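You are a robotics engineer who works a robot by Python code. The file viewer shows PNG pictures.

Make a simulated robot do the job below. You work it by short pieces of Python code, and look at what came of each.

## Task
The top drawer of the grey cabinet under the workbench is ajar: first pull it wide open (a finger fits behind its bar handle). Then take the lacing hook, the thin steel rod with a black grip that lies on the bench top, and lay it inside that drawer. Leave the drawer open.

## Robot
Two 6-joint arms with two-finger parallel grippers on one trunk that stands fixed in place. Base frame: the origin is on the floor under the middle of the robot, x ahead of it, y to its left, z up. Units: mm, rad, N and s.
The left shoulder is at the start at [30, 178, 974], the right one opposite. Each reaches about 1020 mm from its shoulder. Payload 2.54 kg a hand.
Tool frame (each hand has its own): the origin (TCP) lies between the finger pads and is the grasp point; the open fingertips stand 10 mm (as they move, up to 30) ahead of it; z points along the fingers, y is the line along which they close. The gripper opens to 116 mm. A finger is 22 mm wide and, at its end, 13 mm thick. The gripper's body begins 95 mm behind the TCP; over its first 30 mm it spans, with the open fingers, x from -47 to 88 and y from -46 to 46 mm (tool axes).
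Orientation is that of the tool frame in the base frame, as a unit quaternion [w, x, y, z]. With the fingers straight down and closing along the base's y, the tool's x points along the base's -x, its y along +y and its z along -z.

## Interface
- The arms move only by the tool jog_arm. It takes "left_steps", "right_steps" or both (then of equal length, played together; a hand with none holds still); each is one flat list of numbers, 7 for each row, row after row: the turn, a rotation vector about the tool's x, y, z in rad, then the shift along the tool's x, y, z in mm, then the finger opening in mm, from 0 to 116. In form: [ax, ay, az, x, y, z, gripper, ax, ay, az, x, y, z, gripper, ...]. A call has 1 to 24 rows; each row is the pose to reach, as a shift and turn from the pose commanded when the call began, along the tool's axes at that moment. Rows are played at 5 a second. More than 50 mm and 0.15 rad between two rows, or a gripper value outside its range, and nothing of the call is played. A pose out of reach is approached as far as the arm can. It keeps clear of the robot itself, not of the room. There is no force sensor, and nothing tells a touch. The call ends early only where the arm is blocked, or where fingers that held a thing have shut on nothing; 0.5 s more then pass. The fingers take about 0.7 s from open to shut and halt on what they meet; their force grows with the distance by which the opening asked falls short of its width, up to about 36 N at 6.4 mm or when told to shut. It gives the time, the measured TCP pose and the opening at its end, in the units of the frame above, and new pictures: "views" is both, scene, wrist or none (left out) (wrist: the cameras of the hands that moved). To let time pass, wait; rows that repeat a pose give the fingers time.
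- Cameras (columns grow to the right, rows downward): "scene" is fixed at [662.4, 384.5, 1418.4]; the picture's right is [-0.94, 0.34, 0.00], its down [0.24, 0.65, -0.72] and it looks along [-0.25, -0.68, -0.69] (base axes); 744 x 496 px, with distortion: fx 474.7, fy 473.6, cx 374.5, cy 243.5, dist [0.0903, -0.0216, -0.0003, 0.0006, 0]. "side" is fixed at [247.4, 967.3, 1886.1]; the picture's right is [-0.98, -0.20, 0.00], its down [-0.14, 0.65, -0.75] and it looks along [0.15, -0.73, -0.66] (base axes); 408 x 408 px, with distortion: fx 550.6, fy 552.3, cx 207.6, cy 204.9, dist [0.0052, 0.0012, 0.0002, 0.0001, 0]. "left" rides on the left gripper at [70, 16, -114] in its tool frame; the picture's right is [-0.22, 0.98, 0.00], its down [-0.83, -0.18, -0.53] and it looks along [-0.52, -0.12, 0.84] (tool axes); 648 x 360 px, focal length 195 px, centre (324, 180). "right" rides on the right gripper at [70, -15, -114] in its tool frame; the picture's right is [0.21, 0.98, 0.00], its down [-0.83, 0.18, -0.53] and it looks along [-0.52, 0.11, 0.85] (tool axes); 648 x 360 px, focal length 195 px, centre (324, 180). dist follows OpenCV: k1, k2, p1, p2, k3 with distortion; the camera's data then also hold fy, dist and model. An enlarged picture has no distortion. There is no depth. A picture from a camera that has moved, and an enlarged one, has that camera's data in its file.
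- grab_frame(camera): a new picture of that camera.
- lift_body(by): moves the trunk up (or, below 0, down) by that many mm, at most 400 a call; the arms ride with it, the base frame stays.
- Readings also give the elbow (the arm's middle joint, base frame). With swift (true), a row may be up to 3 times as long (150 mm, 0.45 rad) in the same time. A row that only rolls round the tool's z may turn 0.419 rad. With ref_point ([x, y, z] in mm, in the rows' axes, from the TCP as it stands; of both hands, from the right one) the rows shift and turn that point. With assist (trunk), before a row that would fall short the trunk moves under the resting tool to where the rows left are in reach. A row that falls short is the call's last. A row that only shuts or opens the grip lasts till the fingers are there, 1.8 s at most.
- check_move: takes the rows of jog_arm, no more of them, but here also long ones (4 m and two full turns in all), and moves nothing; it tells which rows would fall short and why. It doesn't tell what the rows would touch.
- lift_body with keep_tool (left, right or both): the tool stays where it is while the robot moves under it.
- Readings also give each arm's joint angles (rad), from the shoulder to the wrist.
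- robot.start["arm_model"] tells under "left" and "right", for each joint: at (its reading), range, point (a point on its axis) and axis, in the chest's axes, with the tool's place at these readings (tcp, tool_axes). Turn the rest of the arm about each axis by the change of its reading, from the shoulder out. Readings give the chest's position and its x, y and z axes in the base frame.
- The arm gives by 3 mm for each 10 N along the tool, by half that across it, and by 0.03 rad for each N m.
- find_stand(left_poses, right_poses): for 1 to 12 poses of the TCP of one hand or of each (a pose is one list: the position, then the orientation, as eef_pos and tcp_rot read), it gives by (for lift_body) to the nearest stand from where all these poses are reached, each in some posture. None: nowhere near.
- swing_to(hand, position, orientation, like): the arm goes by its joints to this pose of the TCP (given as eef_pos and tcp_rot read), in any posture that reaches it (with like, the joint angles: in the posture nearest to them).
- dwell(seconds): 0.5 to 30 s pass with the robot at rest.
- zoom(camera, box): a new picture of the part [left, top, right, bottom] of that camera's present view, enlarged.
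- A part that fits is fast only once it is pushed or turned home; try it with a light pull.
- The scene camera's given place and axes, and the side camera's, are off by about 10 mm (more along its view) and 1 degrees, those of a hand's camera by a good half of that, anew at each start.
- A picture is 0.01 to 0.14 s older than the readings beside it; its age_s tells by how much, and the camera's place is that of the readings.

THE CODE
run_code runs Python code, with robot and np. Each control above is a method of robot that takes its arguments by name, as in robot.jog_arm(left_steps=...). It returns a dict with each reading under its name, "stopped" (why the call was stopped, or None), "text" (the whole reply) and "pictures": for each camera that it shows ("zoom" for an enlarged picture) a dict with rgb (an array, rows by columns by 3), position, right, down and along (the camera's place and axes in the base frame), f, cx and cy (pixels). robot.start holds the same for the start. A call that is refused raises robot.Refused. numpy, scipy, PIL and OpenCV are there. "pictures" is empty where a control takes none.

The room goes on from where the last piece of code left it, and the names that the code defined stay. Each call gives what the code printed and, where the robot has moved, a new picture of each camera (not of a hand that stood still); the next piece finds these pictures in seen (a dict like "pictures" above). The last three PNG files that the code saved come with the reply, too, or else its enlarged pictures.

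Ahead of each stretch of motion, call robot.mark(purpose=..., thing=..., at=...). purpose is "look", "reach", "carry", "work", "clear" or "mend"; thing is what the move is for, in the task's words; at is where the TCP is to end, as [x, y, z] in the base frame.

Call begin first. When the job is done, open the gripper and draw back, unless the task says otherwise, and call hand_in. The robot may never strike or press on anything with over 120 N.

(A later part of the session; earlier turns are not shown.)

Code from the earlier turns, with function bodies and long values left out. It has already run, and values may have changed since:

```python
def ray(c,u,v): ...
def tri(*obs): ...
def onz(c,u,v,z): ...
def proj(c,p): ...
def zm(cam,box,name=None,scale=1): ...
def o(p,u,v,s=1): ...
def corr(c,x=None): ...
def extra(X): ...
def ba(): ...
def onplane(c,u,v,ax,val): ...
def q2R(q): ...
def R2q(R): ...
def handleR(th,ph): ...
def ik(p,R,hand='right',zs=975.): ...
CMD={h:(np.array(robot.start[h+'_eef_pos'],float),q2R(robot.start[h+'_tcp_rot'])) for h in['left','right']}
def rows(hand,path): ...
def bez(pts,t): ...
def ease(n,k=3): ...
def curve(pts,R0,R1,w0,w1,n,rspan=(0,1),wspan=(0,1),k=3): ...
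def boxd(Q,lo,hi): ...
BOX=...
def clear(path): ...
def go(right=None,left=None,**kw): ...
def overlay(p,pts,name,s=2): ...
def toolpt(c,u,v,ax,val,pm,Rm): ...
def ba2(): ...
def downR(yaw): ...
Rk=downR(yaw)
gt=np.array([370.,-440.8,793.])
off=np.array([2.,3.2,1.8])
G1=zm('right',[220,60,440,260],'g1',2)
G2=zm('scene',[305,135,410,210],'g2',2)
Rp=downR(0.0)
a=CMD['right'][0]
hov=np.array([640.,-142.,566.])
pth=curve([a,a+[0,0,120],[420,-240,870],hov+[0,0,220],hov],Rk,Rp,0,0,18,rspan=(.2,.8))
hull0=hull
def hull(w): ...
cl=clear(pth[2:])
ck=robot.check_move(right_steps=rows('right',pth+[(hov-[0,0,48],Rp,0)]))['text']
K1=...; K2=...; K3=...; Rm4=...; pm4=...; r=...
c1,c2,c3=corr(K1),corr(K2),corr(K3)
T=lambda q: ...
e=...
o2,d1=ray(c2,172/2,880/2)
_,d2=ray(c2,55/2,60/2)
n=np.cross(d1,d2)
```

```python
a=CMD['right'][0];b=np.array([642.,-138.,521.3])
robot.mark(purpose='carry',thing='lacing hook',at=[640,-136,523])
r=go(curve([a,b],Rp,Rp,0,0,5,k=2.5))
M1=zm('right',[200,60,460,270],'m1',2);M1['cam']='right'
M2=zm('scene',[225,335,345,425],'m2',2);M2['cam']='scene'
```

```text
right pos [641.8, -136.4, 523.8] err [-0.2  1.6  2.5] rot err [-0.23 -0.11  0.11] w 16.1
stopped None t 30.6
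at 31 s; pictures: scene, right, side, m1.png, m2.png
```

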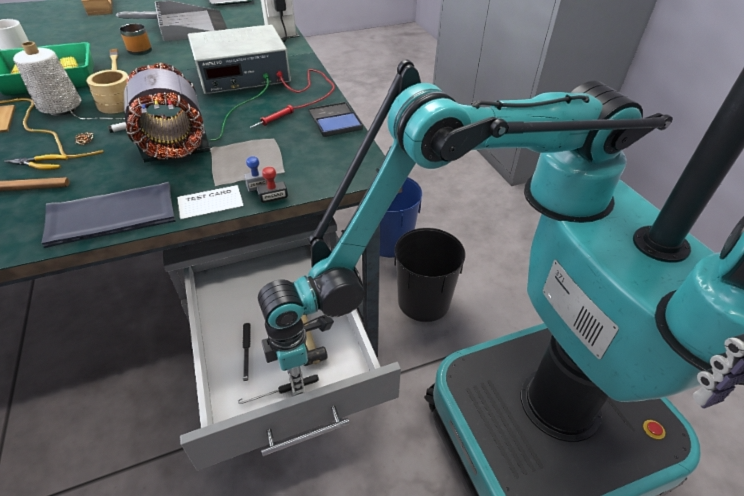

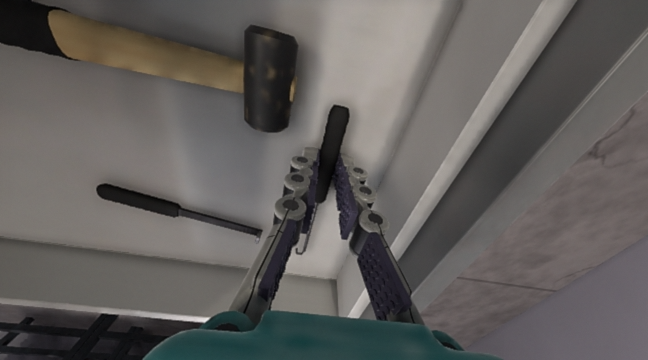

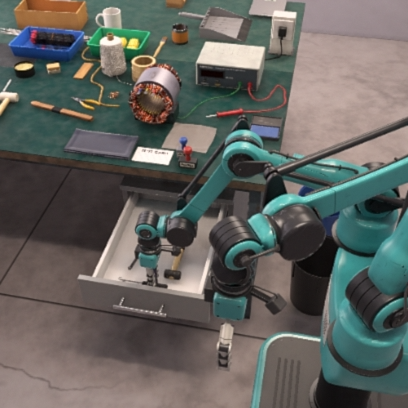

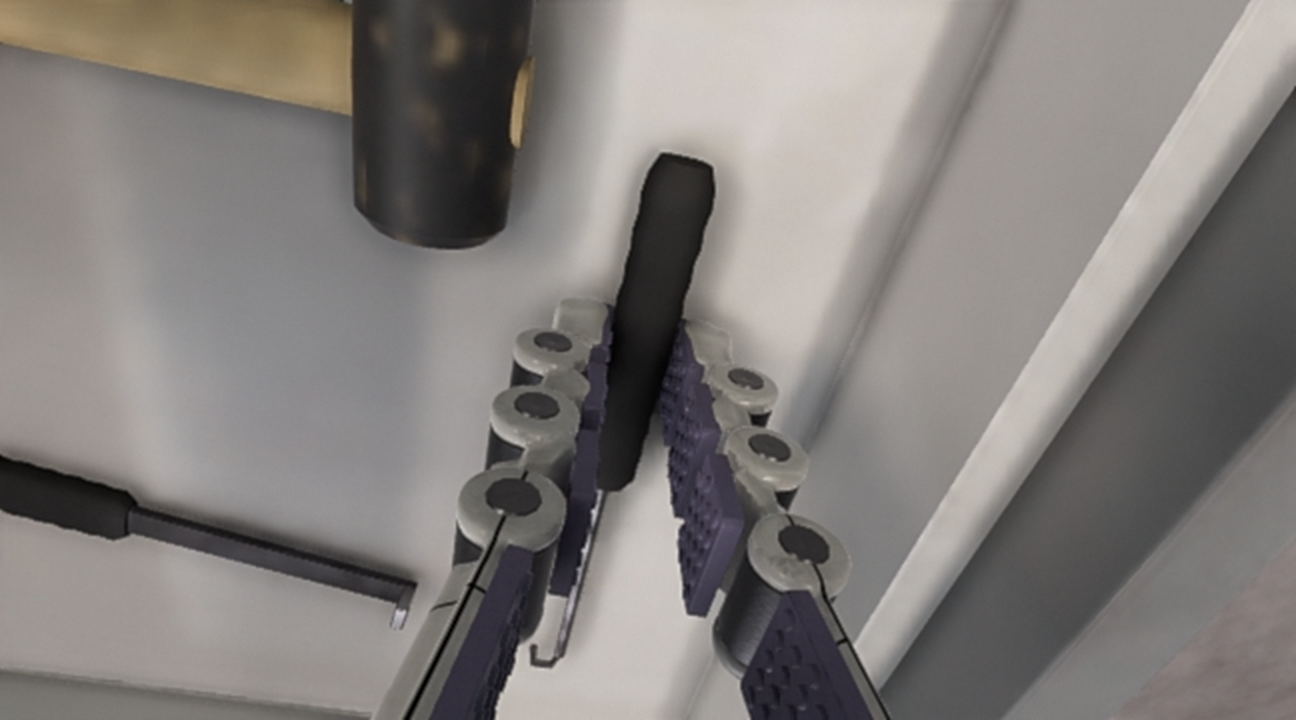

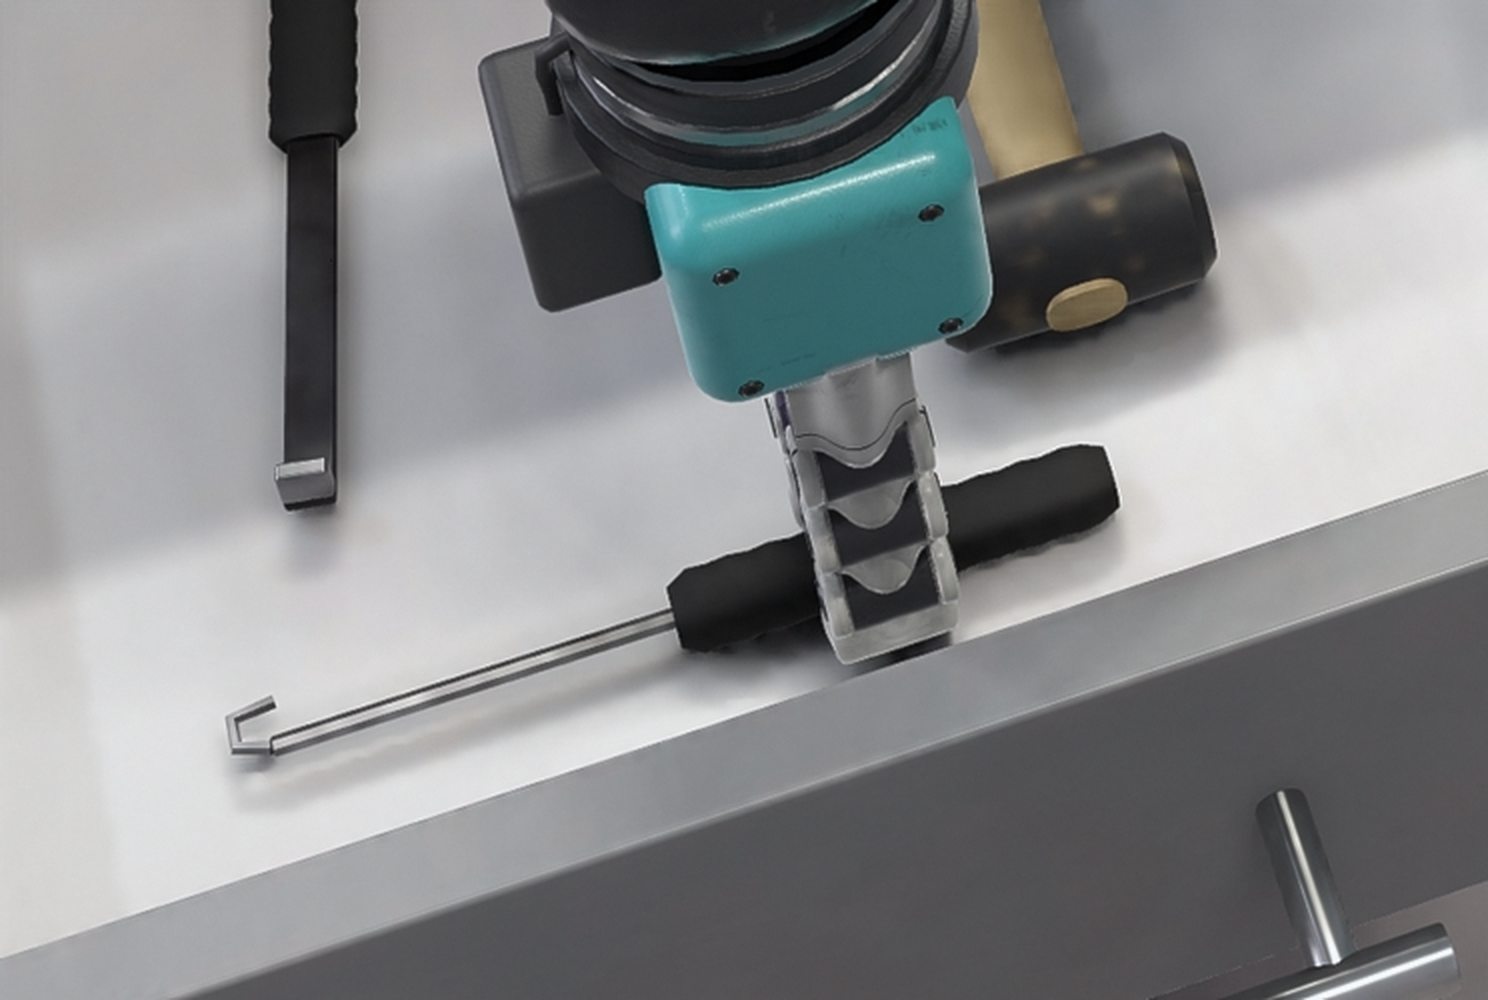

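```python
a=CMD['right'][0];b=np.array([570.,-150.,790.])
robot.mark(purpose='clear',thing='lacing hook',at=[float(v) for v in b])
r=go([(a,Rp,32)])
if r['right_width']>26:
    r=go(curve([a,a+[0,0,130],a+[0,0,200],b],Rp,Rp,32,116,10,wspan=(.5,1)))
N1=zm('scene',[150,200,420,480],'n1',2);N1['cam']='scene'
N2=zm('right',[180,40,480,280],'n2',2)
```

```text
right pos [641.8, -137.1, 521.7] err [-0.2  0.9  0.4] rot err [-0.34 -0.11  0.11] w 31.7
stopped None t 31.4
right pos [569.9, -148.2, 790.9] err [-0.1  1.8  0.9] rot err [0.11 0.23 0.  ] w 116.0
stopped None t 34.0
at 34 s; pictures: scene, right, side, n1.png, n2.png
```

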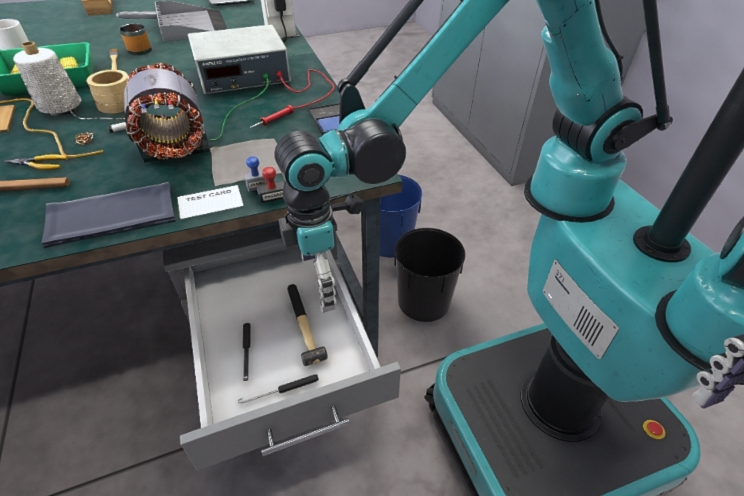

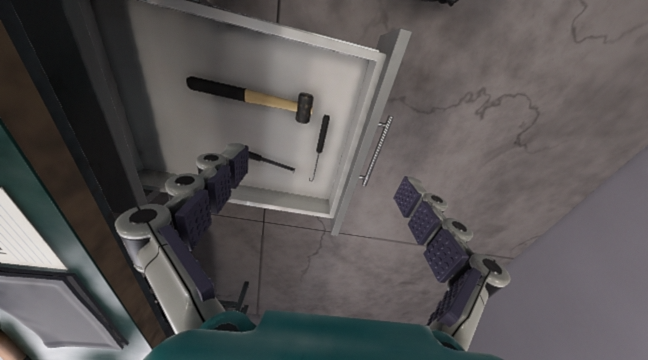

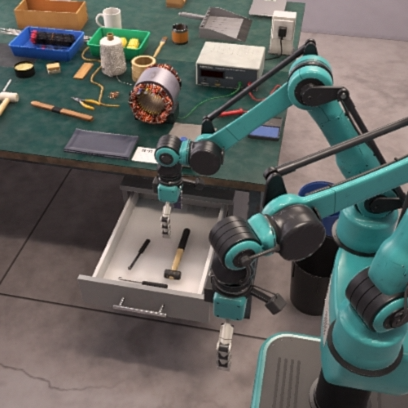

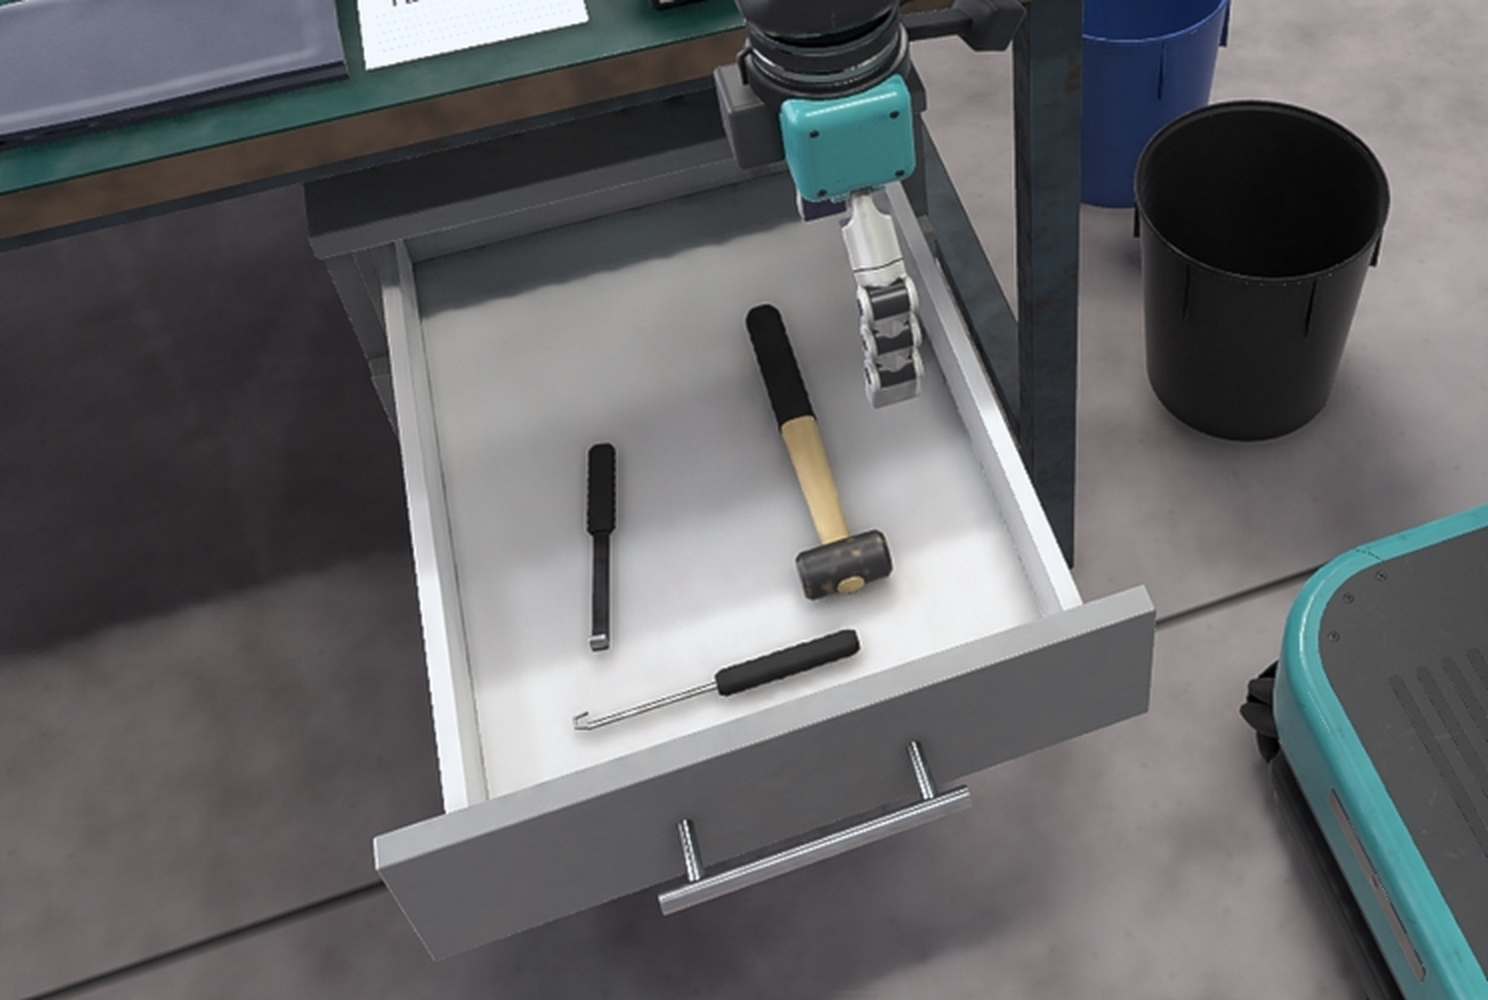

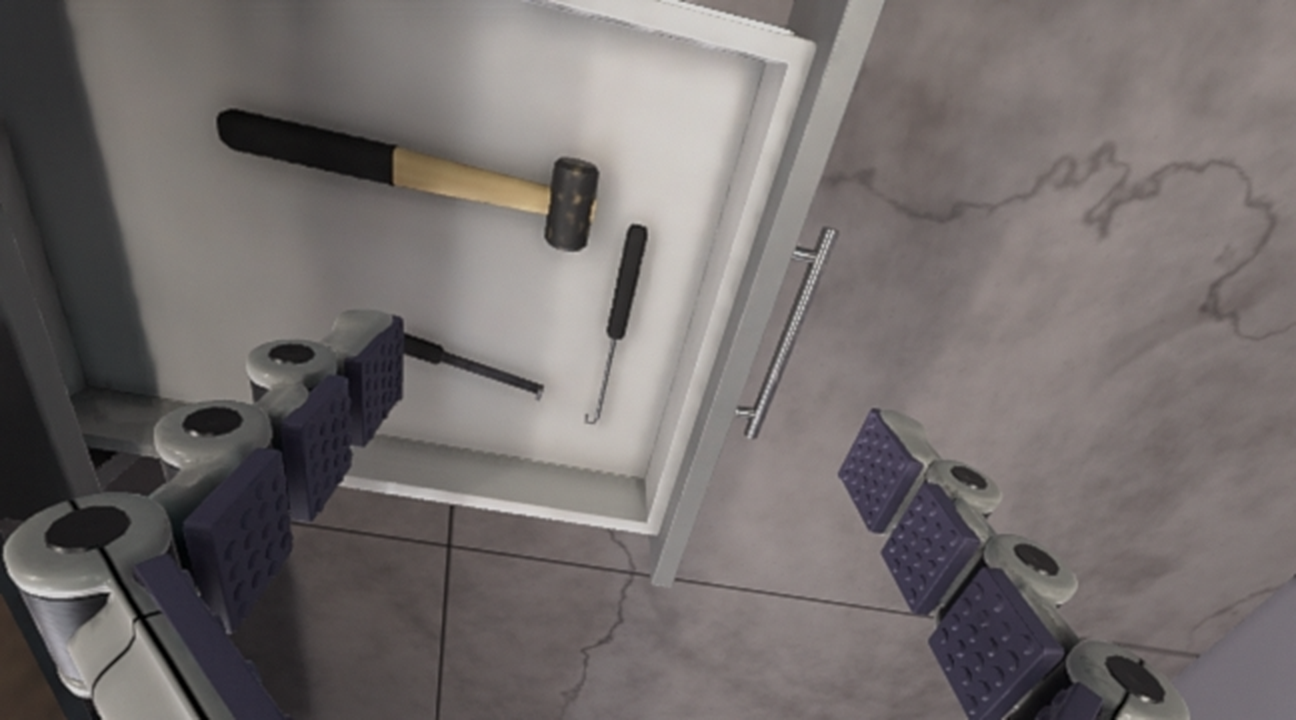

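Request:
hand_in()

```text
Handed in.
```

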